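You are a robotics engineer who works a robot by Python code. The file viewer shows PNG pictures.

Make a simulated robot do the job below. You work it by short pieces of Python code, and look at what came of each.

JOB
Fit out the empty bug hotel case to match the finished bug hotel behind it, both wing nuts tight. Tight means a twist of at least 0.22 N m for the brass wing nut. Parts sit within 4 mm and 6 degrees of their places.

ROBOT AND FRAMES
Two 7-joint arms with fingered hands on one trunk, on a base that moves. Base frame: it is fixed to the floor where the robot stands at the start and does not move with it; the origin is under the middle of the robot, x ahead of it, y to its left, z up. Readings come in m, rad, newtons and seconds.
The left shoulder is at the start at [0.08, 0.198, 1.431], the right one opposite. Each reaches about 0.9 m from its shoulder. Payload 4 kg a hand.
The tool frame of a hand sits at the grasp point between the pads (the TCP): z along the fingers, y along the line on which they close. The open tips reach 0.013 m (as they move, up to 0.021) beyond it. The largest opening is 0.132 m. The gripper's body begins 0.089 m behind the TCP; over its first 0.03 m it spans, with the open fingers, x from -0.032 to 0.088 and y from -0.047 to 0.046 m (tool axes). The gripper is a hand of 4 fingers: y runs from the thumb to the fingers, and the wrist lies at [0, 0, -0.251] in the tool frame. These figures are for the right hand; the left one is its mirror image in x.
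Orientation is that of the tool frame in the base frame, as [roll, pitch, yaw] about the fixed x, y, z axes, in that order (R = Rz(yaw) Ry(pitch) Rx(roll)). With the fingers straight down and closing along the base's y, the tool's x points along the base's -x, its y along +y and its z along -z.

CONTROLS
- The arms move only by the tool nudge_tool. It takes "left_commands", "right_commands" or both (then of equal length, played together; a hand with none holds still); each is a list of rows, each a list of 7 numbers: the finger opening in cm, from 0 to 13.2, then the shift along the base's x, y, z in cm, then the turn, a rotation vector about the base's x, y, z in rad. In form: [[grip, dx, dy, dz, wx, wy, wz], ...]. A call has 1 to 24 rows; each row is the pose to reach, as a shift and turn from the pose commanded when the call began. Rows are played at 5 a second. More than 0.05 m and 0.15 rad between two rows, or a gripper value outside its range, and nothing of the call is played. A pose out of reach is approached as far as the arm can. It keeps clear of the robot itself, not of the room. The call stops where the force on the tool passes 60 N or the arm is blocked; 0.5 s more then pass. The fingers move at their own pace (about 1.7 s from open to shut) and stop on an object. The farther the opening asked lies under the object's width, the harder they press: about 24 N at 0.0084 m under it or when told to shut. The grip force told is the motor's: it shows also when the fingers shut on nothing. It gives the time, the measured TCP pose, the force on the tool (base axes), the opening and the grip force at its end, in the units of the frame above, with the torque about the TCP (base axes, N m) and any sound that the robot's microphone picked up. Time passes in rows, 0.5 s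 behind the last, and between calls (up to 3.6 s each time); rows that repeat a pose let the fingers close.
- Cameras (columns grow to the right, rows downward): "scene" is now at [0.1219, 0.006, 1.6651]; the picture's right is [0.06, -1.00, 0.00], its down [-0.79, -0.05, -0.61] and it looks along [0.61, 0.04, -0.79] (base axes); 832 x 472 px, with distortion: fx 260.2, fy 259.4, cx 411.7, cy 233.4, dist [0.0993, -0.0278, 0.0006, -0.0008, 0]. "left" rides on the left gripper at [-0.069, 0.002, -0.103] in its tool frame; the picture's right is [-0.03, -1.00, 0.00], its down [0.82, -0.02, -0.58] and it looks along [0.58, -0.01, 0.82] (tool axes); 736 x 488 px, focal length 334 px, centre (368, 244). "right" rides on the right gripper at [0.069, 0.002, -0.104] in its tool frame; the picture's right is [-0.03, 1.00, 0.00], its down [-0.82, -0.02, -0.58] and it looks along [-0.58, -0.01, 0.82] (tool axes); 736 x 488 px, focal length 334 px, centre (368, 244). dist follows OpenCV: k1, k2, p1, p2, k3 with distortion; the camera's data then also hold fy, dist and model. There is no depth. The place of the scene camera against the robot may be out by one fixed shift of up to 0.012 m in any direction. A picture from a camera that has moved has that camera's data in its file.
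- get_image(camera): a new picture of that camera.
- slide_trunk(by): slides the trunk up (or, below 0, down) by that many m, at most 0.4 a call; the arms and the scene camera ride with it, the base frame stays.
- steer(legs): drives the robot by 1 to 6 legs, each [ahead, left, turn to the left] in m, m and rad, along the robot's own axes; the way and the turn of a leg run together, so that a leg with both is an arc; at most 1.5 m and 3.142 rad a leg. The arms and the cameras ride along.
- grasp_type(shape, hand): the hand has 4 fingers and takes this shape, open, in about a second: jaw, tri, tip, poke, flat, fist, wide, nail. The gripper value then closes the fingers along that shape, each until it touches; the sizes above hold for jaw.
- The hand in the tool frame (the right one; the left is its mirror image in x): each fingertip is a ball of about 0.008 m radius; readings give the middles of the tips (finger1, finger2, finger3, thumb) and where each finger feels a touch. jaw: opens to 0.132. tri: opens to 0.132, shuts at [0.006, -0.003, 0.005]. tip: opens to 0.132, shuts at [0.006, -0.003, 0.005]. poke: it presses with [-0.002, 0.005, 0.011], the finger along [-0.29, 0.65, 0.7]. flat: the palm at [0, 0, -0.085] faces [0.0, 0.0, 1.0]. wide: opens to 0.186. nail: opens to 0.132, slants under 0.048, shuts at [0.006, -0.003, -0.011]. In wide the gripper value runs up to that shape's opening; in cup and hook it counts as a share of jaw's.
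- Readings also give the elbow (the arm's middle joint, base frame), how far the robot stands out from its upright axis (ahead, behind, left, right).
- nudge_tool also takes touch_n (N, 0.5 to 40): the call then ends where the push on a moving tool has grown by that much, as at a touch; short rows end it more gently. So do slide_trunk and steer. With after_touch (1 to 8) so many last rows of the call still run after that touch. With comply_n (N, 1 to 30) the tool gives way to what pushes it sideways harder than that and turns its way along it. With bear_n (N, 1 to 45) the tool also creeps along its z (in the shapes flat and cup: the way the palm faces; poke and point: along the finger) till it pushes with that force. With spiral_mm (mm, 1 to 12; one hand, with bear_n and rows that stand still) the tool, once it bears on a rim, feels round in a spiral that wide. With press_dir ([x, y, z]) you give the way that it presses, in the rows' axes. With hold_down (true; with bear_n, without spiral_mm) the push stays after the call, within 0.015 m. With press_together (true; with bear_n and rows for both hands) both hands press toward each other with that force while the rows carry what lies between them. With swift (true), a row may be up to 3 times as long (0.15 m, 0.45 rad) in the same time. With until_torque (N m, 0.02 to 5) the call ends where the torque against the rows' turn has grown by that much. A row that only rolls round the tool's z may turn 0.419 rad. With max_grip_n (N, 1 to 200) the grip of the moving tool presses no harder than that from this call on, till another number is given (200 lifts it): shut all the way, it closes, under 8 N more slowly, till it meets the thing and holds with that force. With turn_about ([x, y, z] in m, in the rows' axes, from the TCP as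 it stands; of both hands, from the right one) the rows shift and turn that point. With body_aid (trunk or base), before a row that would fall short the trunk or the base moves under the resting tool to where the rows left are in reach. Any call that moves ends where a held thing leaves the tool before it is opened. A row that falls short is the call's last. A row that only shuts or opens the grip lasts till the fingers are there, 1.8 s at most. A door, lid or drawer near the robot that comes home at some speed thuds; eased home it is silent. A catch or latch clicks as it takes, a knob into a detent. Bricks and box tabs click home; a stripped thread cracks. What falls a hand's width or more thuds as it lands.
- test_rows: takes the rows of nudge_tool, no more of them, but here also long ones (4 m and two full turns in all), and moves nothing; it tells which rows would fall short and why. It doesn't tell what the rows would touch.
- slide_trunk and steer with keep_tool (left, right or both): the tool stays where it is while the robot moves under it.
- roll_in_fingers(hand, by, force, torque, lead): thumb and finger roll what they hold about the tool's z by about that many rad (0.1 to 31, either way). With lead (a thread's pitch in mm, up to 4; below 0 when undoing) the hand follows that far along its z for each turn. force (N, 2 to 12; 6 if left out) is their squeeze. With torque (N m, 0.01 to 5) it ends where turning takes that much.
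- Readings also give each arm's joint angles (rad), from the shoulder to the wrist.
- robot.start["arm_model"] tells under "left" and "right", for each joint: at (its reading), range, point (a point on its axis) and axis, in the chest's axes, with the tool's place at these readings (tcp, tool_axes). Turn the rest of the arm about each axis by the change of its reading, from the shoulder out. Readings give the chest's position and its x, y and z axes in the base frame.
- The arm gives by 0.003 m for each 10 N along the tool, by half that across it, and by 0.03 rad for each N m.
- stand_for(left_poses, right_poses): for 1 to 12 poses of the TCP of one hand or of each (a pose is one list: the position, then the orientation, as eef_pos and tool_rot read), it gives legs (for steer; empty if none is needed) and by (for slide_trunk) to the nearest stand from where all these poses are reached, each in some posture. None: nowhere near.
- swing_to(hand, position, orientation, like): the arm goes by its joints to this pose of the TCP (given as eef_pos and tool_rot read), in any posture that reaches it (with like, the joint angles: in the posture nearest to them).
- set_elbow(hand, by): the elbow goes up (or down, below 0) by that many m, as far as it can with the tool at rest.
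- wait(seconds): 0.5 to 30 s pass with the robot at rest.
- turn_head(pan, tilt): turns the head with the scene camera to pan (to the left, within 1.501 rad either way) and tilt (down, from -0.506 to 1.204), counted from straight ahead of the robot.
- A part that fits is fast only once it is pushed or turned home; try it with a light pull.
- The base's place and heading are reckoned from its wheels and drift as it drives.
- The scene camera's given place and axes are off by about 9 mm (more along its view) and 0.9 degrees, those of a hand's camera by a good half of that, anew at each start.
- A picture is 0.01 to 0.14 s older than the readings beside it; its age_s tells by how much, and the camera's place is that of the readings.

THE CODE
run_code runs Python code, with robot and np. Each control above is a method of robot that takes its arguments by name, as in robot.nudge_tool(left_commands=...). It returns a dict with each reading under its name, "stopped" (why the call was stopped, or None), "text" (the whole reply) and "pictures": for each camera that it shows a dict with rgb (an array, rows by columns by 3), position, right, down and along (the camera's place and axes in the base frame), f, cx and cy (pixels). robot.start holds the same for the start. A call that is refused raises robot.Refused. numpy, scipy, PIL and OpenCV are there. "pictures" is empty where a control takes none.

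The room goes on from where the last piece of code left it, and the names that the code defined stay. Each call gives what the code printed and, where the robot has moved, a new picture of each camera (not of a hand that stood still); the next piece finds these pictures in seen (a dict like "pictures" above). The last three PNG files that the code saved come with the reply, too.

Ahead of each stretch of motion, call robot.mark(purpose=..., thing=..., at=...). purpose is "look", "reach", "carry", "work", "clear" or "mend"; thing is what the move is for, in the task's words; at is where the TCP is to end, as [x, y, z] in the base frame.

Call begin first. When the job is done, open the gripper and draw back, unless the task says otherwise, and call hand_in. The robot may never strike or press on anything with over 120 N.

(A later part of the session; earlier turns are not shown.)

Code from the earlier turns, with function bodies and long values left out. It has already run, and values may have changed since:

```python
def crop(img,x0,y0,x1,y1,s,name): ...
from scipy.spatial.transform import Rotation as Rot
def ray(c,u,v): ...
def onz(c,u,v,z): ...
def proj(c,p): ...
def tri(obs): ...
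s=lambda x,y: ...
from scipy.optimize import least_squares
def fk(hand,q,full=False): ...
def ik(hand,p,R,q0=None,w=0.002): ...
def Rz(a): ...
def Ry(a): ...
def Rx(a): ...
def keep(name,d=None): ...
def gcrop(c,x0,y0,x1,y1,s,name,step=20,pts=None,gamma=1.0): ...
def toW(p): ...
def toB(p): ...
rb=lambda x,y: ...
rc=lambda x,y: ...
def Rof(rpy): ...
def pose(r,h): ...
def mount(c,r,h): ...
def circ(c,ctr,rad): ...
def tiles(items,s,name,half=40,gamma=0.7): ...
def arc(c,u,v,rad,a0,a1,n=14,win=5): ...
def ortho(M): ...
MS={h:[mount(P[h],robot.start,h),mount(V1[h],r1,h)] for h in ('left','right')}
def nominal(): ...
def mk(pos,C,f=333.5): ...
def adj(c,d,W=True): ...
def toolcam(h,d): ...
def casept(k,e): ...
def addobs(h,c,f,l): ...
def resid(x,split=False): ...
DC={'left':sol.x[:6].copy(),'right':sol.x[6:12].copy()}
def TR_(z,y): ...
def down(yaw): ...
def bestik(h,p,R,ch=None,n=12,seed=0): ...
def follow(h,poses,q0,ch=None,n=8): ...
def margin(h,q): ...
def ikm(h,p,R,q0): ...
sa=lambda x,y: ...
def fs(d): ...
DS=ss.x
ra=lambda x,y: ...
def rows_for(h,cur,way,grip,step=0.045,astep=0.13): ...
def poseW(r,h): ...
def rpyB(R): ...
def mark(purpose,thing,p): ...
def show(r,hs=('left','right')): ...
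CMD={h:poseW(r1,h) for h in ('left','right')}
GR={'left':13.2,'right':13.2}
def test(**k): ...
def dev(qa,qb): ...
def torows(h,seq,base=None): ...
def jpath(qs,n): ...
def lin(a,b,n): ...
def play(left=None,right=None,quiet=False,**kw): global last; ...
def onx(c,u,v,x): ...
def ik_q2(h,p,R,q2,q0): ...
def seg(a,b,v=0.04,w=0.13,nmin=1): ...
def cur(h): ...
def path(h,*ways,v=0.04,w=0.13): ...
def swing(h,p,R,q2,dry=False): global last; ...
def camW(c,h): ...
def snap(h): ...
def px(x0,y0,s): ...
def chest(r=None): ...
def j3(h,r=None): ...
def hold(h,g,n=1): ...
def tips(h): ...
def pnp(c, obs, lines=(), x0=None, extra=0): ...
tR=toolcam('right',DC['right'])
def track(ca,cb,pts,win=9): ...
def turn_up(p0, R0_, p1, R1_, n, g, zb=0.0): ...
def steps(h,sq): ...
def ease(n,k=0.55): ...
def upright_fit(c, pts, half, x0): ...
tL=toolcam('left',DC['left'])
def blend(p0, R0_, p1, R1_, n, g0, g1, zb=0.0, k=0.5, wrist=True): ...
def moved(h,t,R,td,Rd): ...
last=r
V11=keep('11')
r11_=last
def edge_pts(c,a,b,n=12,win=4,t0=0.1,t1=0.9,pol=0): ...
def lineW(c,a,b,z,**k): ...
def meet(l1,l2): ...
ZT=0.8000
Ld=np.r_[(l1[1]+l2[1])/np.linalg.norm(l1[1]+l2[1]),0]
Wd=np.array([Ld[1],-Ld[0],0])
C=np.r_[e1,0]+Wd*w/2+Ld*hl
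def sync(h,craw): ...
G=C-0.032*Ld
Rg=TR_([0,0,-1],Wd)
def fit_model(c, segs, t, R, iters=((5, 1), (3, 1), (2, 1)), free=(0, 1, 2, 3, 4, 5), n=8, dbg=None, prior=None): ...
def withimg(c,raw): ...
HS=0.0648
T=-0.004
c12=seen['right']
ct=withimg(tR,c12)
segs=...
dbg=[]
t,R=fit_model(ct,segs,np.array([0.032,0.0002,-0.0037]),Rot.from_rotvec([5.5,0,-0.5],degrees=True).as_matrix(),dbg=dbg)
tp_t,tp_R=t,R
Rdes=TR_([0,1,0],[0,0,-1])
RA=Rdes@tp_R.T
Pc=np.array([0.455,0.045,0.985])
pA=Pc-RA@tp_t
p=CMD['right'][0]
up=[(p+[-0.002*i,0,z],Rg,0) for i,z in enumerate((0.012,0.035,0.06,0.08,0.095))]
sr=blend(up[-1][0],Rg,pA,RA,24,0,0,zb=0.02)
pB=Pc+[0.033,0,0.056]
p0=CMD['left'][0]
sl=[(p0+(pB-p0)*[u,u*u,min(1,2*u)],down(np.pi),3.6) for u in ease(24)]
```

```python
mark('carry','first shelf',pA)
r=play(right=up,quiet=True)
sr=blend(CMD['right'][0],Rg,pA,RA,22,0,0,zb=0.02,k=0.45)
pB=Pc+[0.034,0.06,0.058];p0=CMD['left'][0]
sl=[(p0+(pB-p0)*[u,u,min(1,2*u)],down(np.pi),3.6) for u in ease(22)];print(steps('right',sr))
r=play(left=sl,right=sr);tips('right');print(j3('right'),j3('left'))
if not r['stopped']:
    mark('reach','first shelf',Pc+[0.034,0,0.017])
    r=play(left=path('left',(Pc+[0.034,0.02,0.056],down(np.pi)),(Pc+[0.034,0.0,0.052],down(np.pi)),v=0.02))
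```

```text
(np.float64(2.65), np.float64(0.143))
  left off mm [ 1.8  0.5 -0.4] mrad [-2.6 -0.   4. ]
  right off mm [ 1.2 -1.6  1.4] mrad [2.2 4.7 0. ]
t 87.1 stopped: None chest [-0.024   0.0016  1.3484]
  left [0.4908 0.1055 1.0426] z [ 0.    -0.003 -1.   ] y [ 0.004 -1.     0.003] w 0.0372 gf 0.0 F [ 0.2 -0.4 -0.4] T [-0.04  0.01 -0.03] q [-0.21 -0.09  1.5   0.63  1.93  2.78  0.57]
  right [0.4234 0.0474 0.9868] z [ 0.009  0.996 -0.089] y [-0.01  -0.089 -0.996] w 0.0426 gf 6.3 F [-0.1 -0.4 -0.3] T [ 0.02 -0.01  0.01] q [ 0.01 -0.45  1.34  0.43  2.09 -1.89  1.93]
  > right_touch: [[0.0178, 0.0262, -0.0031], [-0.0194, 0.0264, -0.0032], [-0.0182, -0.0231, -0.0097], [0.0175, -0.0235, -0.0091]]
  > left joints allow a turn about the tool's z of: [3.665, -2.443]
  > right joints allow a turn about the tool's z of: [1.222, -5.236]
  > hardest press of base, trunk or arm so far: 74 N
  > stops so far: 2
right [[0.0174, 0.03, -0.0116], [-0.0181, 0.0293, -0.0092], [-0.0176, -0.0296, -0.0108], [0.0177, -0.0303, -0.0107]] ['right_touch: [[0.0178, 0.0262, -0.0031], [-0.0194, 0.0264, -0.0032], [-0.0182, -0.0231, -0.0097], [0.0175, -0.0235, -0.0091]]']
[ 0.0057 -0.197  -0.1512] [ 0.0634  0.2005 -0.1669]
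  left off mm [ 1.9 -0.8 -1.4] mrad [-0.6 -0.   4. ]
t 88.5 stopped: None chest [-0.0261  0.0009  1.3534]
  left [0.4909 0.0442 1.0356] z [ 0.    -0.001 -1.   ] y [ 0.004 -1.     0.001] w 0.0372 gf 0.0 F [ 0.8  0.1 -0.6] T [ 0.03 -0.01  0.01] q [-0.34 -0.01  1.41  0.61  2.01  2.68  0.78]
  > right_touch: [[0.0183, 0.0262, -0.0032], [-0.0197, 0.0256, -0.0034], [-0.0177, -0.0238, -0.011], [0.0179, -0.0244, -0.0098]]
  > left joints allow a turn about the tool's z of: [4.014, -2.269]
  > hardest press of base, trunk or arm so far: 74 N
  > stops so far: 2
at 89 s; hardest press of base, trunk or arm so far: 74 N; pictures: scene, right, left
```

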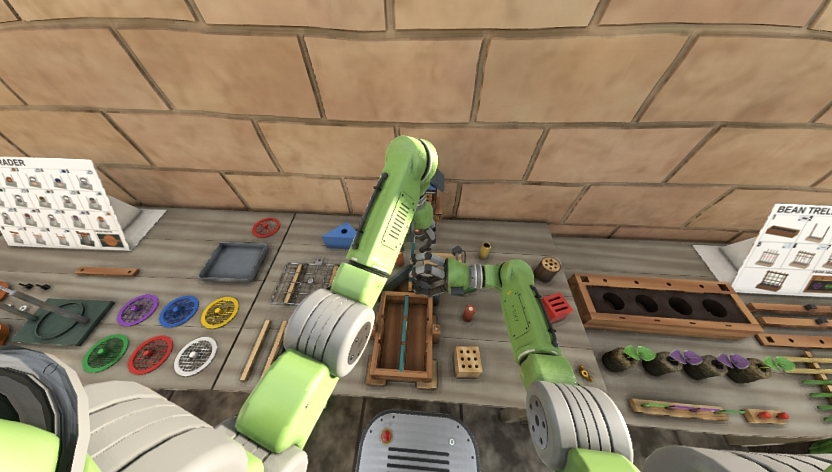

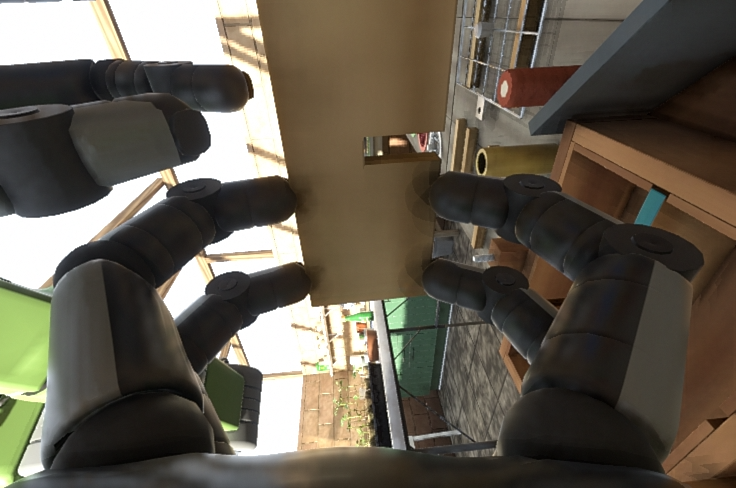

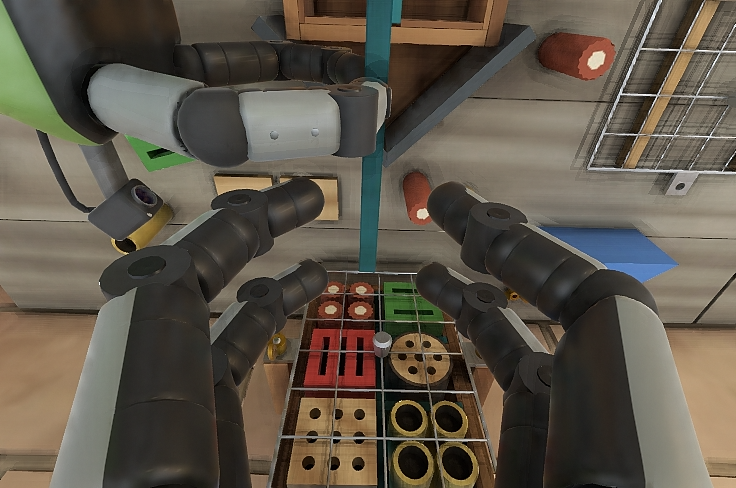

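```python
V12=keep('12');MS['left'].append(mount(V12['left'],last,'left'))
ct=withimg(tL,V12['left'])
segs=[((HS,-.004,0),(HS,.004,0)),((0.005,-.004,0),(0.06,-.004,0)),((0.005,.004,0),(0.06,.004,0)),((-0.04,-.004,0),(-0.028,-.004,0)),((-0.04,.004,0),(-0.028,.004,0))]
dbg=[];t,R=fit_model(ct,segs,np.array([-0.036,0,0.025]),Rx(np.pi),free=(0,1,5),iters=((7,1),(3,1),(2,1)),dbg=dbg);print(t,R.round(4))
pR,RR=poseW(last,'right');pL,RL=poseW(last,'left');print('by right hand',RL.T@(pR+RR@(tp_t+tp_R@[0,-.025,0])-pL))
gcrop(V12['left'],320,0,430,290,3,'a.png',pts=dbg)
```

```text
fit: 39/40 inliers, rms 0.28, shift mm [2.2 1.  0. ] deg [0.   0.   0.53]
[-0.0338  0.001   0.025 ] [[ 1.      0.0092  0.    ]
 [ 0.0092 -1.     -0.    ]
 [ 0.      0.     -1.    ]]
by right hand [-0.0347  0.0008  0.0245]
at 89 s; hardest press of base, trunk or arm so far: 74 N; pictures: a.png
```

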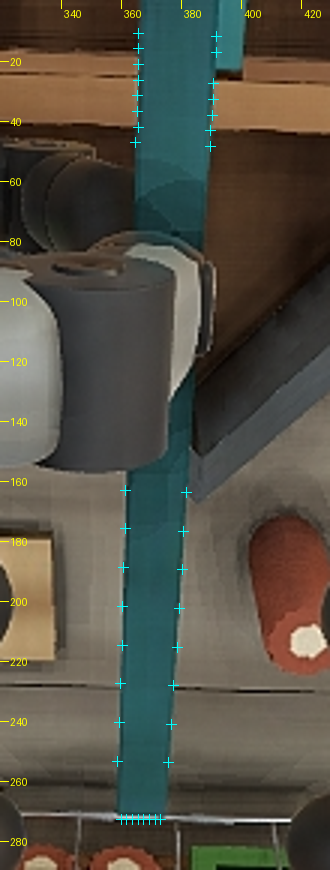

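```python
p=CMD['left'][0]+[0,-0.0013,-0.034];Rl=Rz(-0.009)@CMD['left'][1]
sq=path('left',(p+[0,0,0.008],Rl,3.0),(p,Rl,2.0),v=0.016)
r=play(left=sq+[(p,Rl,0)]*3,max_grip_n=20);print(last['left_fingertips'])
if abs(r['left_gripper_width']-0.0105)<0.003:
    pA,RA=CMD['right'];mark('clear','first shelf',pA-0.05*RA[:,2])
    r=play(right=[(pA,RA,6.0),(pA-0.008*RA[:,2],RA,6.4),(pA-0.03*RA[:,2],RA,6.4),(pA-0.05*RA[:,2],RA,6.4)])
```

```text
left off mm [ 0.5 -1.1 -2. ] mrad [-1.6 -1.   4. ]
t 91.0 stopped: None chest [-0.0261  0.0012  1.3534]
  left [0.4895 0.0426 1.001 ] z [ 0.001 -0.002 -1.   ] y [-0.005 -1.     0.002] w 0.0031 gf 19.9 F [0.  0.  0.1] T [ 0.02 -0.04 -0.02] q [-0.34 -0.03  1.28  0.72  2.08  2.6   0.85]
  > left_mean force: [0.29, 0.42, -0.07]
  > left_touch: [[-0.0183, 0.0035, 0.0054], [0.018, 0.0039, 0.0046], [0.0177, -0.0036, 0.0047], [-0.0183, -0.0045, 0.0048]]
  > right_mean force: [-0.32, -0.71, 0.44]
  > right_touch: [[0.0179, 0.0259, -0.0026], [-0.0193, 0.0265, -0.0026], [-0.0175, -0.0229, -0.0105], [0.0179, -0.0235, -0.0104]]
  > left joints allow a turn about the tool's z of: [4.014, -2.269]
  > hardest press of base, trunk or arm so far: 74 N
  > stops so far: 2
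[[-0.0182, 0.0088, 0.0045], [0.0176, 0.0086, 0.005], [0.018, -0.0088, 0.0048], [-0.0184, -0.0092, 0.0045]]
at 91 s; hardest press of base, trunk or arm so far: 74 N; pictures: scene, left
```

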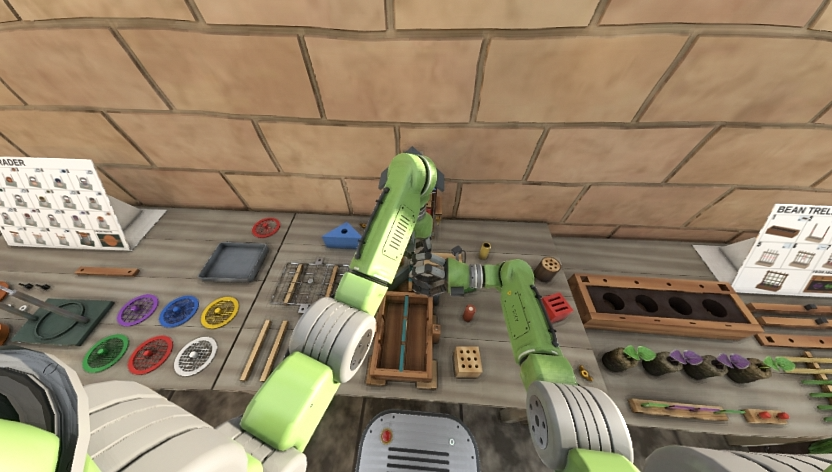

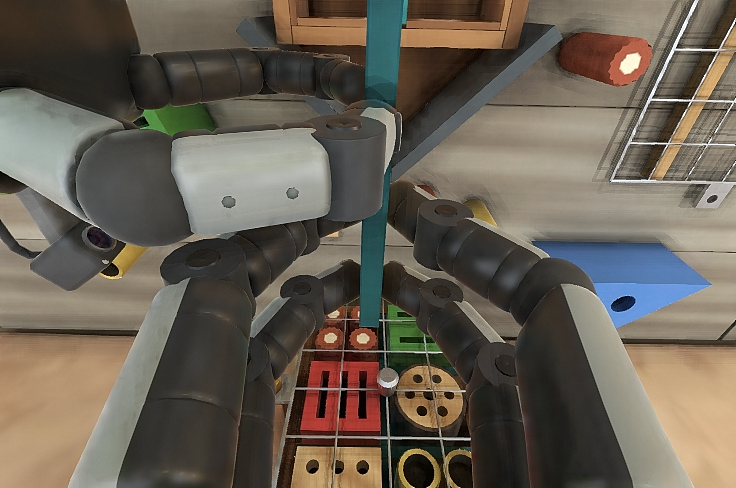

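```python
pA,RA=CMD['right'];mark('clear','first shelf',pA-0.05*RA[:,2])
r=play(right=[(pA,RA,5.8),(pA-0.008*RA[:,2],RA,6.0),(pA-0.03*RA[:,2],RA,6.0),(pA-0.055*RA[:,2],RA,6.0)])
```

```text
right off mm [-0.9 -1.5  1.5] mrad [ 2.2  2.7 -2. ]
t 93.3 stopped: None chest [-0.0261  0.0006  1.3534]
  right [ 0.4208 -0.0073  0.9919] z [ 0.011  0.996 -0.089] y [-0.008 -0.089 -0.996] w 0.0596 gf 0.1 F [-0.3  0.4  0.5] T [-0.02  0.01  0.02] q [ 0.16 -0.44  1.34  0.42  2.16 -2.09  2.03]
  > left_touch: [[-0.0171, 0.0039, 0.0057], [0.0178, 0.0038, 0.0055], [0.0178, -0.0032, 0.005], [-0.0181, -0.0037, 0.0058]]
  > right joints allow a turn about the tool's z of: [1.047, -5.411]
  > hardest press of base, trunk or arm so far: 74 N
  > stops so far: 2
at 93 s; hardest press of base, trunk or arm so far: 74 N; pictures: scene, right
```

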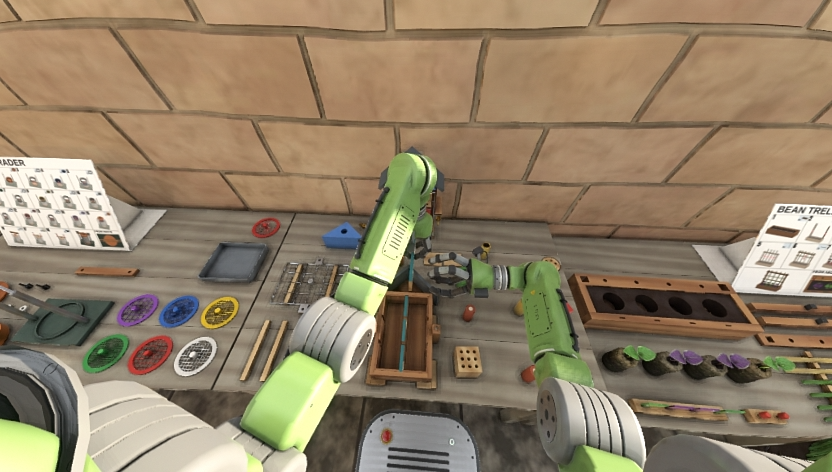

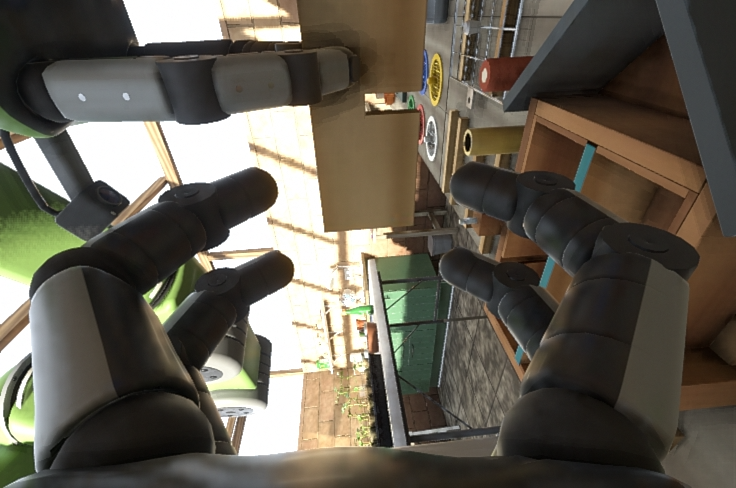

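```python
V13=keep('13');MS['right'].append(mount(V13['right'],last,'right'))
c=camW(V13['right'],'right')
segs=[((-HS,-.025,T),(-HS,.025,T)),((-0.06,-.025,T),(-0.005,-.025,T)),((0.03,-.025,T),(0.04,-.025,T)),((0.006,.025,T),(0.04,.025,T)),((-0.06,.025,T),(-0.006,.025,T)),((.0045,0.004,T),(.0045,.024,T)),((-.0045,0.001,T),(-.0045,.024,T)),((-.0045,0,T),(.0045,0,T))]
dbg=[];t,R=fit_model(c,segs,Pc,Rdes,iters=((7,1),(3,1),(2,1)),dbg=dbg,prior=[.003]*3+[.02]*3);gcrop(c,270,0,450,250,3,'a.png',pts=dbg)
pL,RL=poseW(last,'left');Rup=R@np.array([[1,0,0],[0,0,-1],[0,1,0.]]);print(Rup.round(4))
print('top mid in left tool',RL.T@(t+R@[0,-.025,0]-pL),Rot.from_matrix(RL.T@Rup@Rx(np.pi)).as_rotvec(degrees=True))
cl=snap('left');ct=withimg(tL,cl)
segs=[((HS,-.004,0),(HS,.004,0)),((0.052,-.004,0),(0.064,-.004,0)),((0.052,.004,0),(0.064,.004,0)),((-0.035,-.004,0),(0.005,-.004,0)),((-0.035,.004,0),(0.005,.004,0)),((0.02,-.004,0),(0.04,-.004,0)),((0.02,.004,0),(0.04,.004,0))]
t0=RL.T@(t+R@[0,-.025,0]-pL);R0_=RL.T@Rup
dbg=[];t2,R2=fit_model(ct,segs,t0,R0_,free=(0,1,2,5),iters=((6,1),(3,1),(2,1)),dbg=dbg,prior=[.003,.003,.001,.01,.01,.02]);print(t2,Rot.from_matrix(R2@Rx(np.pi)).as_rotvec(degrees=True));gcrop(cl,320,0,430,340,3,'b.png',pts=dbg)
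cs=adj(V11['scene'],DS);pw=poseW(r11_,'right')[0]+[0,0,.251];print(proj(cs,pw))
for uv in [(558,208),(536,218),(583,222),(545,210),(575,212)]:
    o,d=ray(cs,*uv);v=o+d*((pw-o)@d)-pw;print(uv,v,np.linalg.norm(v))
```

```text
fit: 56/61 inliers, rms 0.41, shift mm [ 2.1 -1.6  2.3] deg [ 0.29  0.63 -0.07]
[[ 0.9999  0.0012  0.0109]
 [-0.0011  1.     -0.005 ]
 [-0.011   0.005   0.9999]]
top mid in left tool [-0.0322 -0.001  -0.011 ] [ 0.3769 -0.5704 -0.1646]
  fit: 50/56 inliers, rms 0.30, shift mm [3.6 1.4 3.1] deg [0.  0.  0.2]
[-0.0286  0.0005 -0.0079] [ 0.3779 -0.5698  0.0305]
[[556.4549 225.8803]]
(558, 208) [0.0291 0.0007 0.0275] 0.04005227536409588
(536, 218) [ 0.0225  0.0382 -0.001 ] 0.04435734094863985
(583, 222) [-0.0072 -0.0408  0.0246] 0.0481658344736913
(545, 210) [0.0322 0.023  0.0165] 0.04288622650149095
(575, 212) [ 0.0134 -0.0273  0.0329] 0.044787141244822276
at 93 s; hardest press of base, trunk or arm so far: 74 N; pictures: a.png, b.png
```

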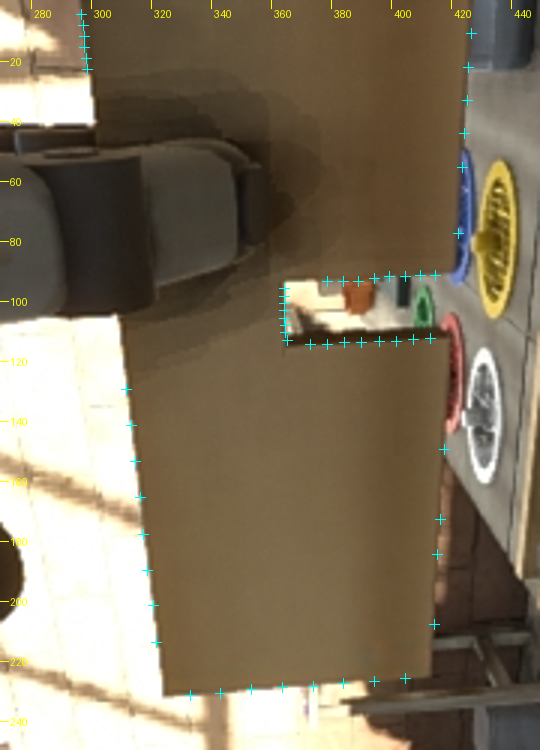

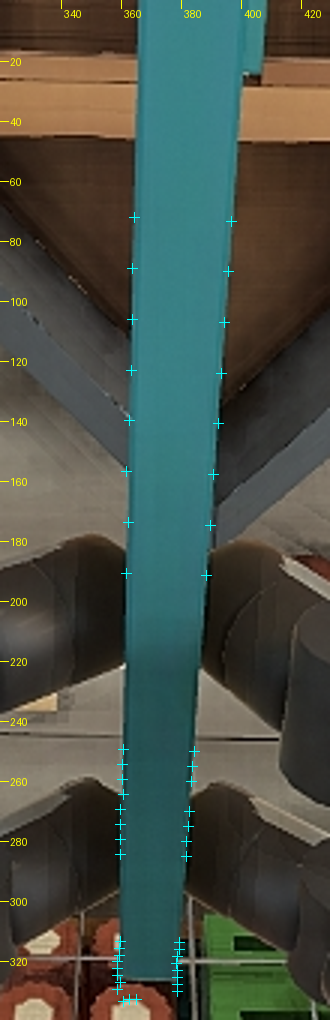

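```python
sh_t=np.array([-0.0328,0.0005,-0.0103]);sh_R=Rot.from_rotvec([0.2,-0.57,0.03],degrees=True).as_matrix()@Rx(np.pi)
def tool_for(t,R,td,Rd): Rt=Rd@R.T;return td-Rt@t,Rt
def bez(pts,u):
    pts=[np.array(p,float) for p in pts]
    while len(pts)>1: pts=[a*(1-u)+b*u for a,b in zip(pts[:-1],pts[1:])]
    return pts[0]
def curve(h,ctrl,R1_,n,g=None,k=0.5,rot=(0,1),gr=(0,1)):
    p0,R0_=CMD[h];g0=GR[h];g=g0 if g is None else g;z0,z1=R0_[:,2],R1_[:,2];ax=np.cross(z0,z1);an=np.arctan2(np.linalg.norm(ax),z0@z1);ax=ax/max(np.linalg.norm(ax),1e-9)
    ro=Rot.from_matrix((Rot.from_rotvec(ax*an).as_matrix()@R0_).T@R1_).as_rotvec()[2];out=[]
    for u in ease(n,k):
        w=np.clip((u-rot[0])/(rot[1]-rot[0]),0,1);v=np.clip((u-gr[0])/(gr[1]-gr[0]),0,1)
        out.append((bez([p0]+list(ctrl),u),Rot.from_rotvec(ax*an*w).as_matrix()@R0_@Rz(ro*w),g0+(g-g0)*v))
    return out
tc=np.array([0.3266,0.0565,0.858]);Rc=Rz(0.002)
pL,RL=tool_for(sh_t,sh_R,tc+Rc@[0.033,0,0.05+0.014],Rc@Rz(-np.pi/2));print(pL)
RAp=TR_([0,0,-1],[1,0,0])
sr=curve('right',[[0.43,-0.16,1.0],[0.52,-0.17,0.97],[0.565,-0.09,0.90]],RAp,24,4.95,k=0.4)
sl=hold('left',0,7)+curve('left',[[0.44,0.07,1.0],pL+[0,0,0.07],pL],RL,17,0,k=0.3,rot=(0,0.9))
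print(steps('right',sr),steps('left',sl));test(left=sl,right=sr)
mark('carry','first shelf',pL-[0,0,0.064])
r=play(left=sl,right=sr);print(j3('right'),j3('left'))
```

```text
[0.3601 0.0237 0.912 ]
(np.float64(1.36), np.float64(0.127)) (np.float64(1.4), np.float64(0.132))
every row is in reach
left fingertips at the last pose, as now bent (base frame): [[0.719, 0.206, 0.907], [0.73, 0.171, 0.907], [0.747, 0.177, 0.907], [0.736, 0.211, 0.906]]
right fingertips at the last pose, as now bent (base frame): [[0.992, 0.168, 0.903], [1.002, 0.134, 0.903], [0.93, 0.112, 0.903], [0.919, 0.146, 0.903]]
--
  left off mm [ 2.5  0.2 -0.7] mrad [-3.1  0.1 -0.7]
  right off mm [ 0.2 -2.5  0.2] mrad [ 2.   1.6 -0.8]
t 99.3 stopped: None chest [-0.0241  0.0014  1.3498]
  left [0.3626 0.0239 0.9113] z [-0.004 -0.013 -1.   ] y [-1.    -0.002  0.004] w 0.0031 gf 19.9 F [0.5 0.5 1.1] T [-0.02  0.01  0.01] q [-0.51 -0.67  1.52  0.93  2.36  2.22 -0.28]
  right [ 0.5652 -0.0925  0.9002] z [-0.002  0.002 -1.   ] y [ 1.    -0.001 -0.002] w 0.0501 gf 0.0 F [-0.7  0.4 -0.5] T [-0.   -0.01  0.03] q [-0.2   0.32  0.72  0.71  0.76 -2.18  0.96]
  > left_touch: [[-0.0182, 0.0044, 0.0047], [0.0183, 0.0041, 0.0051], [0.0171, -0.0044, 0.0049], [-0.0179, -0.0046, 0.0051]]
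  > left joints allow a turn about the tool's z of: [2.793, -3.665]
  > right joints allow a turn about the tool's z of: [2.094, -4.014]
  > hardest press of base, trunk or arm so far: 74 N
  > stops so far: 2
[ 0.1305 -0.1871 -0.159 ] [-0.0123  0.2478 -0.1317]
at 99 s; hardest press of base, trunk or arm so far: 74 N; pictures: scene, right, left
```

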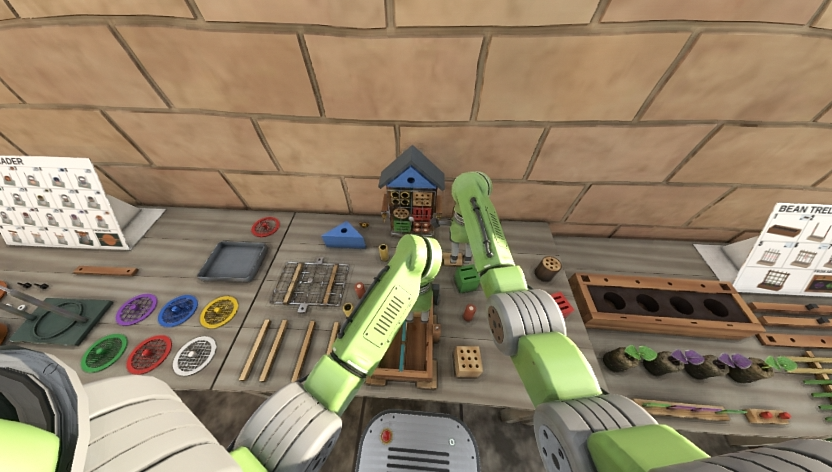

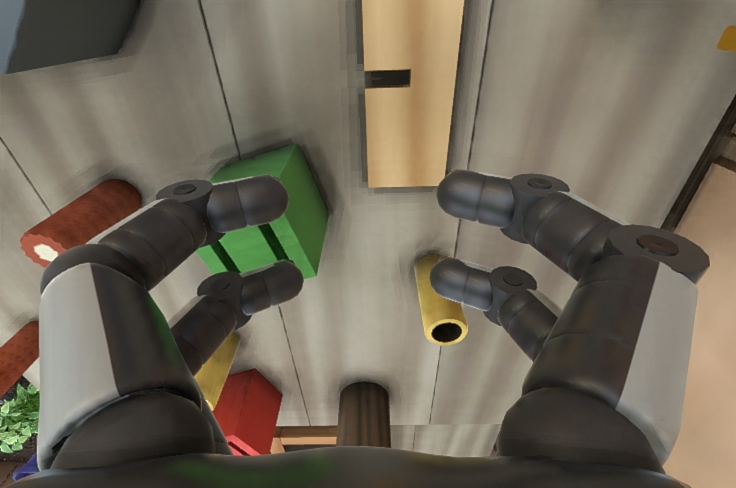

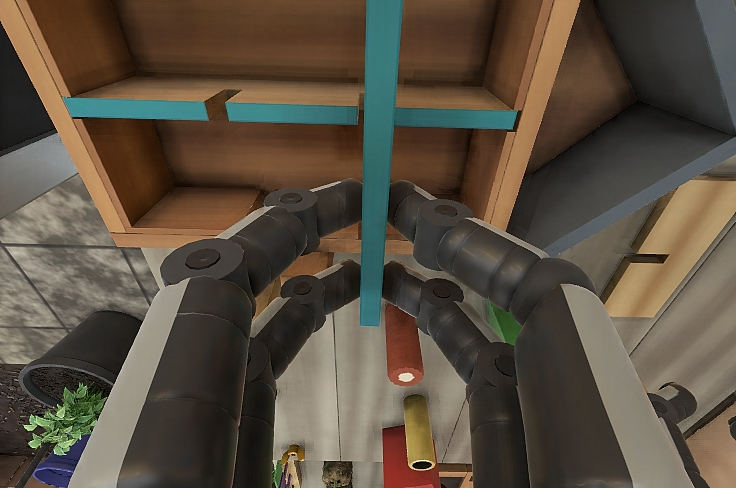

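```python
V14=keep('14')
for h in MS: MS[h].append(mount(V14[h],last,h))
def case_segs(div=True):
    S=[];A,B=0.095,0.062
    for s_ in (1,-1):
        S+=[((s_*(A+.014),-B-.014,0),(s_*(A+.014),0,0)),((s_*(A+.014),0,0),(s_*(A+.014),B+.014,0)),((s_*A,.006,0),(s_*A,B,0)),((s_*A,-.006,0),(s_*A,-B,0))]
        for x0,x1 in ((-A,-.04),(-.027,.027),(.04,A)): S+=[((x0,s_*B,0),(x1,s_*B,0))]
        for x0,x1 in ((-A,-.02),(.02,A)): S+=[((x0,s_*(B+.014),0),(x1,s_*(B+.014),0))]
        if div:
            for x0,x1 in ((-A,-.04),(-.027,.027),(.04,A)): S+=[((x0,s_*.004,0),(x1,s_*.004,0))]
    return S
c=camW(V14['left'],'left');dbg=[]
tc,Rc=fit_model(c,case_segs(),tc,Rc,free=(0,1,2,5),iters=((7,1),(4,1),(2,1)),dbg=dbg,n=8);print(tc,Rot.from_matrix(Rc).as_rotvec(degrees=True))
gcrop(c,0,0,736,340,2,'a.png',pts=dbg,gamma=0.8);gcrop(c,330,70,430,150,10,'b.png',step=5,gamma=0.7)
```

```text
fit: 120/135 inliers, rms 0.40, shift mm [ 0.2  0.2 -1.2] deg [0.   0.   0.22]
[0.3268 0.0567 0.8568] [0.     0.     0.3372]
at 99 s; hardest press of base, trunk or arm so far: 74 N; pictures: a.png, b.png
```

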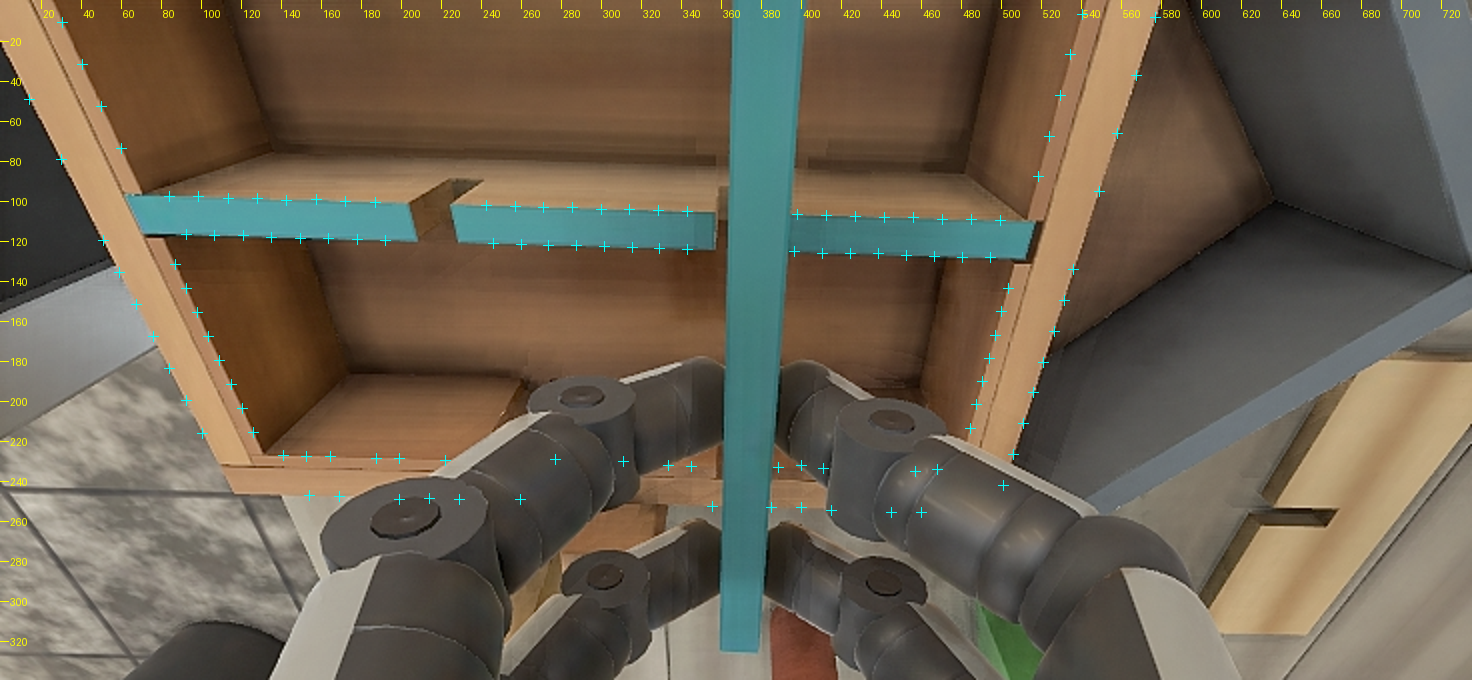

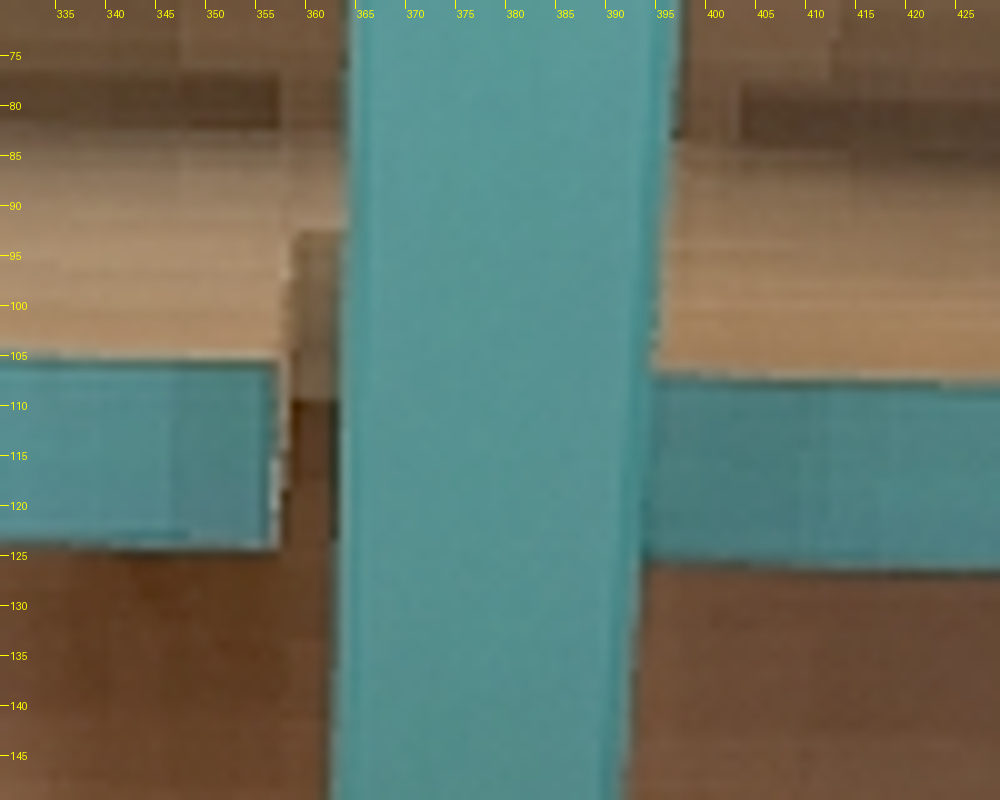

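```python
inC=lambda p:Rc.T@(p-tc)
zr=tc[2]
print('slots',[(inC(onz(c,*p,zr))*1000).round(1) for p in [(357.6,105.2),(357,124.3),(204.7,100.8),(208.3,119.8),(224.7,101.3),(227.5,120.2),(517,109.8),(513,129),(62.5,96.5),(71.5,116.3)]])
print('groove R near edge',(inC(onz(c,358.5,233,zr))*1000).round(1))
def tcp_by_cam(h,c):
    t_=toolcam(h,DC[h]);R=np.array([c['right'],c['down'],c['along']]).T@np.array([t_['right'],t_['down'],t_['along']]);return c['position']-R@t_['position'],R
ct=withimg(tL,V14['left'])
segs=[((0.052,-.004,0),(0.064,-.004,0)),((0.052,.004,0),(0.064,.004,0)),((-0.035,-.004,0),(0.005,-.004,0)),((-0.035,.004,0),(0.005,.004,0)),((0.02,-.004,0),(0.04,-.004,0)),((0.02,.004,0),(0.04,.004,0))]
sh_t,sh_R=fit_model(ct,segs,sh_t,sh_R,free=(1,5),iters=((4,1),(2,1)));print(sh_t,'end by left cam',onz(tL,369.3,325.7,sh_t[2]+0.0006)[0]-HS)
pt,Rt=tcp_by_cam('left',c);t=pt+Rt@sh_t;R=Rt@sh_R
for x in (-HS,0,HS): print((inC(t+R@[x,0,-.05])*1000).round(1))
print(Rot.from_matrix(Rc.T@R@Rz(np.pi/2)).as_rotvec(degrees=True))
```

```text
slots [array([27.9,  4.2,  0. ]), array([27.7, -3.9,  0. ]), array([-37.9,   4.2,   0. ]), array([-38.4,  -3.8,   0. ]), array([-29.3,   4.2,   0. ]), array([-29.9,  -3.7,   0. ]), array([97. ,  4.3,  0. ]), array([97.6, -4. ,  0. ]), array([-98.6,   4.2,   0. ]), array([-98.8,  -4. ,   0. ])]
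groove R near edge [ 29.  -62.5   0. ]
  fit: 47/48 inliers, rms 0.47, shift mm [ 0. -0.  0.] deg [ 0.   0.  -0.1]
[-0.0328  0.0005 -0.0103] end by left cam -0.03590632270490415
[35.2 63.5 13.8]
[35.1 -1.3 14. ]
[ 35.  -66.1  14.3]
[-0.2026  0.1091 -0.0792]
at 99 s; hardest press of base, trunk or arm so far: 74 N; pictures: none, as the robot has not moved
```

```python
sh_t=np.array([-0.0335,sh_t[1],-0.008]);t=pt+Rt@sh_t
p,Rl=moved('left',t,R,tc+Rc@[0.0329,0.0001,0.05+0.003],Rc@Rz(-np.pi/2));print(p-CMD['left'][0])
r=play(left=[((p+CMD['left'][0])/2*[0,0,1]+p*[1,1,0],Rl,0),(p,Rl,0)],quiet=True)
z0=p[2]
r=play(left=path('left',(p-[0,0,0.057],Rl),v=0.005),touch_n=5);print('went',z0-CMD['left'][0][2])
```

```text
[-0.0022  0.0005 -0.0088]
  left off mm [2.9 0.3 4.4] mrad [ 2.4  2.  -3.1]
t 103.4 stopped: stopped in row 12 (left hand): the force on the tool changed by as much as was asked; the commanded pose now lies on the row's line, as far along as the tool got chest [-0.0257  0.003   1.3474]
  left [0.3608 0.0245 0.8506] z [-0.004 -0.004 -1.   ] y [-1.    -0.001  0.004] w 0.0031 gf 20.2 F [-0.3 -0.   0.6] T [-0.01 -0.02  0.01] q [-0.51 -0.59  1.3   0.97  2.45  2.07 -0.18]
  > left_touch: [[-0.018, 0.0039, 0.0038], [0.0175, 0.0039, 0.0053], [0.0176, -0.004, 0.0055], [-0.0176, -0.0051, 0.0052]]
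  > left joints allow a turn about the tool's z of: [2.793, -3.316]
  > hardest press of base, trunk or arm so far: 74 N
  > stops so far: 2
  > stopped in row 12 (left hand): the force on the tool changed by as much as was asked; the commanded pose now lies on the row's line, as far along as the tool got
went 0.05258580227571574
at 103 s; hardest press of base, trunk or arm so far: 74 N; pictures: scene, left
```

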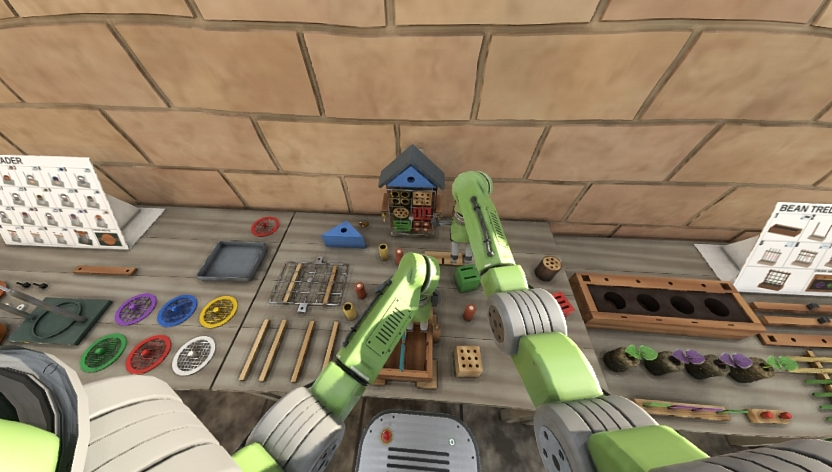

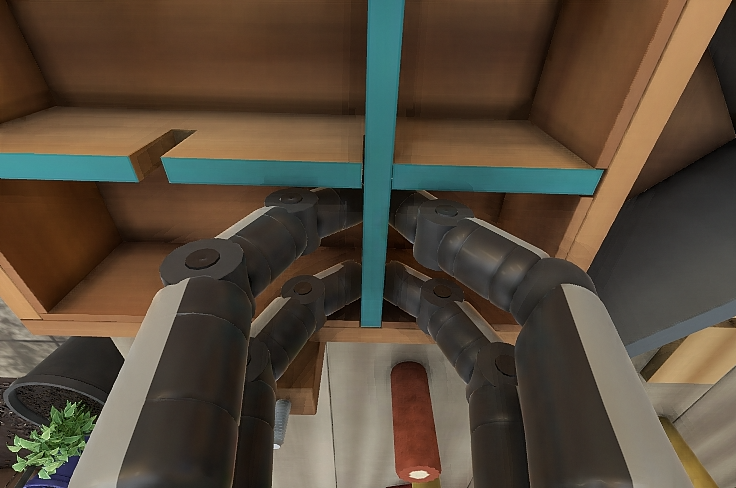

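```python
V15=keep('15');MS['left'].append(mount(V15['left'],last,'left'))
c=camW(V14['right'],'right');zp=ZT+.008
l1=lineW(c,(368.5,186),(365,90),zp);l2=lineW(c,(447,170),(464,0),zp);le=lineW(c,(369,187),(436,186),zp);e1=meet(l1,le)
Ld=np.r_[(l1[1]+l2[1])/np.linalg.norm(l1[1]+l2[1]),0];Wd=np.array([Ld[1],-Ld[0],0]);w=(l2[0]-l1[0])@Wd[:2];CA=np.r_[e1,0]+Wd*w/2+Ld*HS;print('shelf 2',CA,w,np.degrees(np.arctan2(Wd[1],Wd[0])))
print('green',onz(c,297,145,ZT),onz(c,317,276,0.867),onz(c,328,212,ZT))
p,Rl=CMD['left'];mark('clear','first shelf',p+[0,0,0.06])
r=play(left=[(p,Rl,2.4),(p+[0,0,0.012],Rl,2.4),(p+[0,0,0.04],Rl,3.0)],right=path('right',([0.555,-0.13,0.925],RAp)),quiet=True)
Gg=np.array([0.502,-0.124,0]);Rgl=down(np.pi/2+np.radians(15.2))
sl=curve('left',[[0.37,0.02,0.98],Gg+[0,0,0.98],Gg+[0,0,0.925]],Rgl,14,7.0)
sr=curve('right',[[0.52,-0.33,0.94]],RAp,9,4.95)
print(steps('left',sl),steps('right',sr));test(left=sl,right=sr+[sr[-1]]*5)
mark('reach','green block',Gg+[0,0,0.863])
r=play(left=sl,right=sr);print(j3('right'),j3('left'))
```

```text
shelf 2 [ 0.5913 -0.0537  0.    ] 0.049748374215749264 0.23237031698770036
green [ 0.5221 -0.092   0.8   ] [ 0.5379 -0.1444  0.867 ] [ 0.5373 -0.1413  0.8   ]
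(np.float64(3.19), np.float64(0.028)) (np.float64(3.37), np.float64(0.0))
every row is in reach
left fingertips at the last pose, as now bent (base frame): [[0.881, 0.093, 0.918], [0.9, 0.063, 0.919], [0.936, 0.085, 0.919], [0.917, 0.116, 0.919]]
right fingertips at the last pose, as now bent (base frame): [[1.013, -0.077, 0.95], [1.023, -0.112, 0.95], [0.96, -0.131, 0.95], [0.95, -0.096, 0.951]]
--
  left off mm [-0.6 -0.3 -2.4] mrad [-0.4  1.5 -0.5]
  right off mm [ 1.7 -2.2  1.4] mrad [ 2.   1.6 -0.8]
t 108.5 stopped: None chest [-0.0237  0.0006  1.3437]
  left [ 0.5014 -0.1243  0.9226] z [-0.002 -0.    -1.   ] y [-0.965 -0.262  0.002] w 0.0694 gf 0.0 F [ 0.  -0.3  0.5] T [-0.02  0.02  0.  ] q [-0.62  0.45  0.76  0.51  2.41  2.12  0.16]
  right [ 0.5217 -0.3322  0.9414] z [-0.002  0.002 -1.   ] y [ 1.    -0.001 -0.002] w 0.0501 gf 0.0 F [-0.3 -1.  -0.8] T [0.02 0.   0.  ] q [ 0.28  0.11  0.99  0.78  0.92 -2.42  0.64]
  > left joints allow a turn about the tool's z of: [3.316, -2.967]
  > right joints allow a turn about the tool's z of: [2.618, -4.014]
  > hardest press of base, trunk or arm so far: 74 N
  > stops so far: 2
[ 0.0967 -0.203  -0.1666] [ 0.1377  0.155  -0.1511]
at 108 s; hardest press of base, trunk or arm so far: 74 N; pictures: scene, right, left
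```

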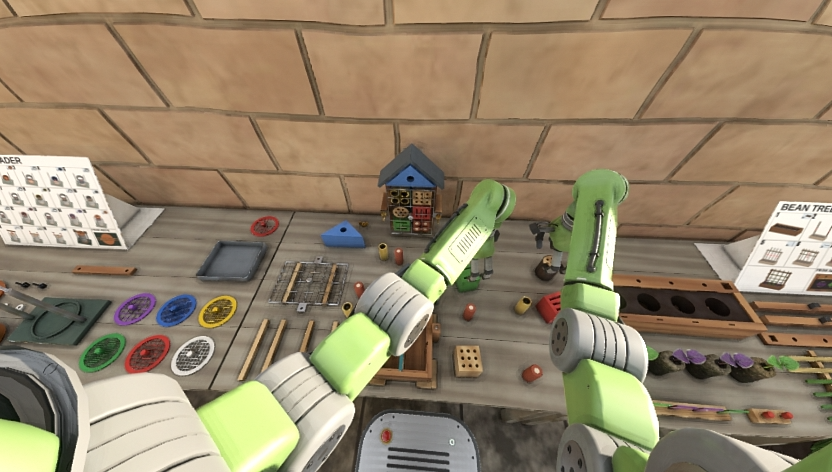

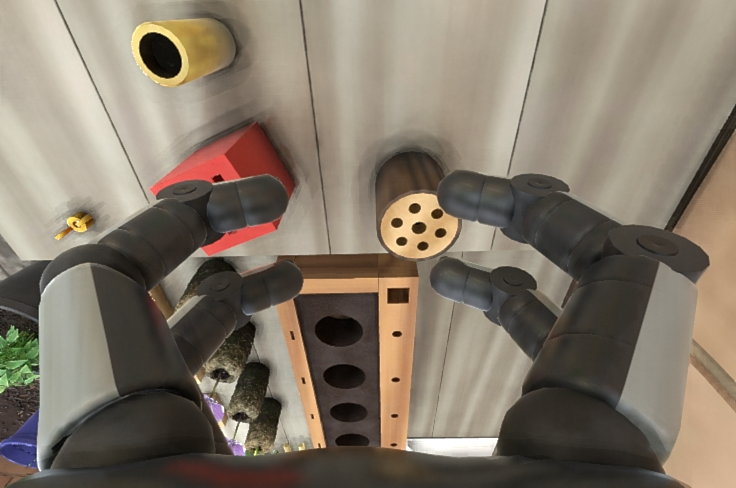

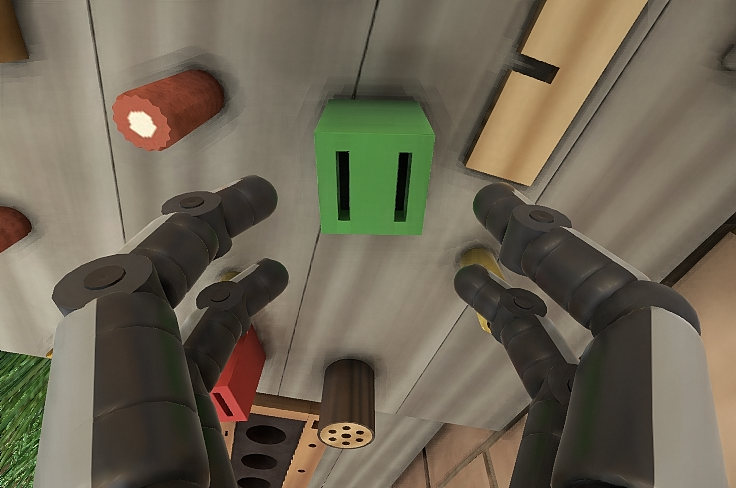

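```python
V16=keep('16')
for h in MS: MS[h].append(mount(V16[h],last,h))
c=camW(V16['left'],'left')
def quad(c,cs,z,**k):
    ls=[lineW(c,cs[i],cs[(i+1)%4],z,**k) for i in range(4)];return np.array([meet(ls[i-1],ls[i]) for i in range(4)])
for z in (0.864,0.866,0.868):
    Q=quad(c,[(314.3,131.8),(435,134.5),(421.5,235),(321.7,233.5)],z,win=3);print(z,Q.mean(0),np.linalg.norm(Q-np.roll(Q,1,0),axis=1),Q[:2].ravel())
print('bottom',onz(c,328,99.7,ZT),onz(c,416.5,101.5,ZT))
gcrop(c,300,85,450,250,6,'a.png',step=10)
```

```text
0.864 [ 0.5036 -0.1273] [0.0568 0.0563 0.0564 0.0565] [ 0.4688 -0.1074  0.5232 -0.0927]
0.866 [ 0.5033 -0.1264] [0.0561 0.0556 0.0557 0.0558] [ 0.469  -0.1068  0.5227 -0.0922]
0.868 [ 0.503  -0.1255] [0.0554 0.0549 0.055  0.0551] [ 0.4691 -0.1061  0.5221 -0.0917]
bottom [ 0.4691 -0.1074  0.8   ] [ 0.522  -0.0926  0.8   ]
at 108 s; hardest press of base, trunk or arm so far: 74 N; pictures: a.png
```

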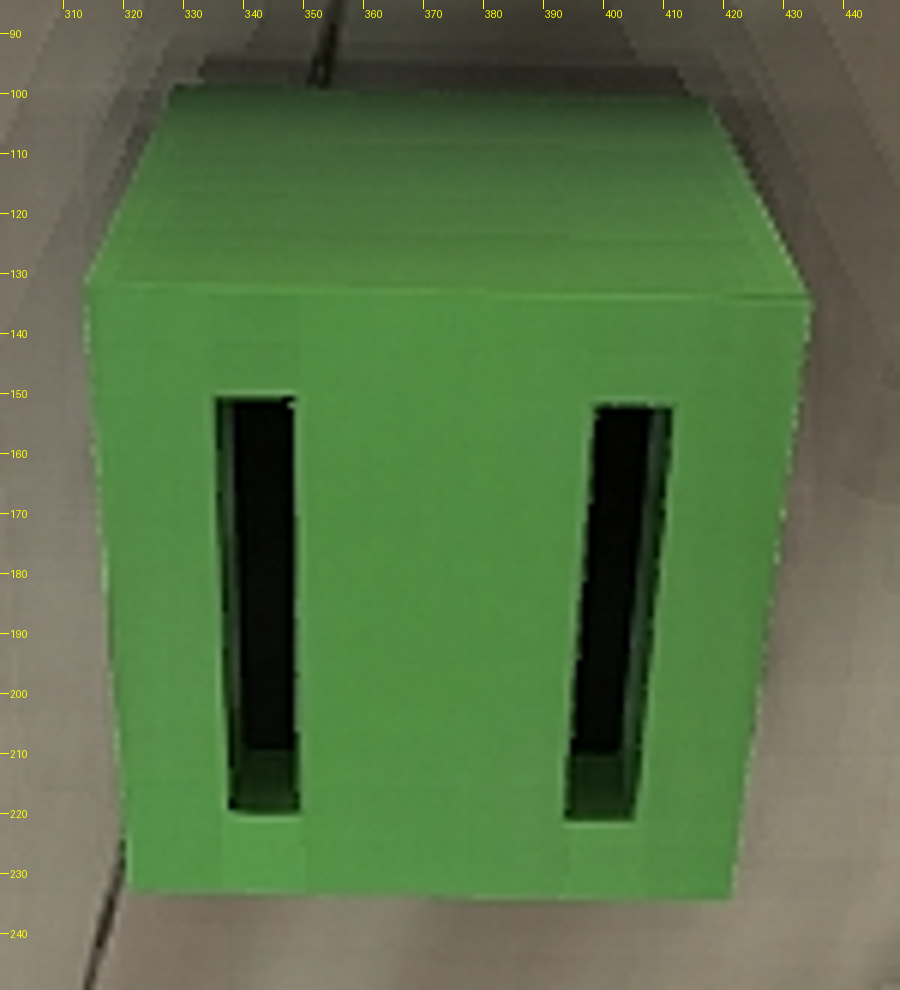

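```python
sync('left',V16['left'])
Gg=np.array([0.503,-0.1255,0.8657])
r=play(left=path('left',(Gg+[0,0,0.02],Rgl,6.8),(Gg,Rgl,6.6),v=0.014)+[(Gg,Rgl,0)]*3,max_grip_n=15);print(r['text'].split('left_touch')[-1][:130])
def cell(i,j): return tc+Rc@[0.066*i,0.033*j,0]
pg=cell(-1,1)+[-0.0007,0,0.0657+0.009];Rcell=Rc@down(np.pi/2)
sl=path('left',(Gg+[0,0,0.008],Rgl),(Gg+[0,0,0.03],Rgl),(Gg+[0,0,0.06],Rgl),v=0.03)
sv=CMD['left'];CMD['left']=sl[-1][:2];sl+=curve('left',[Gg*[1,1,0]+[-0.01,0.01,1.03],pg*[1,1,0]+[0.02,-0.01,1.02],pg],Rcell,18,0,k=0.4);CMD['left']=sv
print(steps('left',sl),np.array([s_[0] for s_ in sl[3::2]]).T);test(left=sl)
```

```text
left off mm [-2.3 -0.4  0.8] mrad [ 0.3 -4.7  6.5]
t 111.3 stopped: None chest [-0.0237  0.0004  1.3436]
  left [ 0.5007 -0.1259  0.8665] z [ 0.005  0.    -1.   ] y [-0.963 -0.268 -0.005] w 0.0505 gf 14.8 F [-0.4  0.5  0.1] T [0.02 0.04 0.  ] q [-0.62  0.48  0.6   0.53  2.5   1.95  0.26]
  > left_mean force: [0.18, 0.35, -0.09]
  > left_touch: [[-0.0183, 0.0285, 0.0051], [0.0184, 0.0279, 0.0046], [0.0179, -0.0271, 0.0049], [-0.0175, -0.0284, 0.0054]]
  > right_mean force: [-0.07, -0.21, -0.12]
  > left joints allow a turn about the tool's z of: [3.316, -2.793]
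  > hardest press of base, trunk or arm so far: 74 N
  > stops so far: 2
: [[-0.0183, 0.0285, 0.0051], [0.0184, 0.0279, 0.0046], [0.0179, -0.0271, 0.0049], [-0.0175, -0.0284, 0.0054]]
left_joint angles: 
(np.float64(3.54), np.float64(0.02)) [[ 0.5013  0.4926  0.4723  0.4355  0.3852  0.3343  0.2957  0.2733  0.2626]
 [-0.1239 -0.1158 -0.0971 -0.0635 -0.0181  0.0273  0.0609  0.0796  0.0877]
 [ 0.9359  0.9564  0.9775  0.9946  1.0009  0.9939  0.9773  0.9581  0.9402]]
every row is in reach
left fingertips at the last pose, as now bent (base frame): [[0.578, 0.233, 0.928], [0.589, 0.199, 0.928], [0.652, 0.218, 0.928], [0.641, 0.253, 0.928]]
--
at 111 s; hardest press of base, trunk or arm so far: 74 N; pictures: scene, left
```

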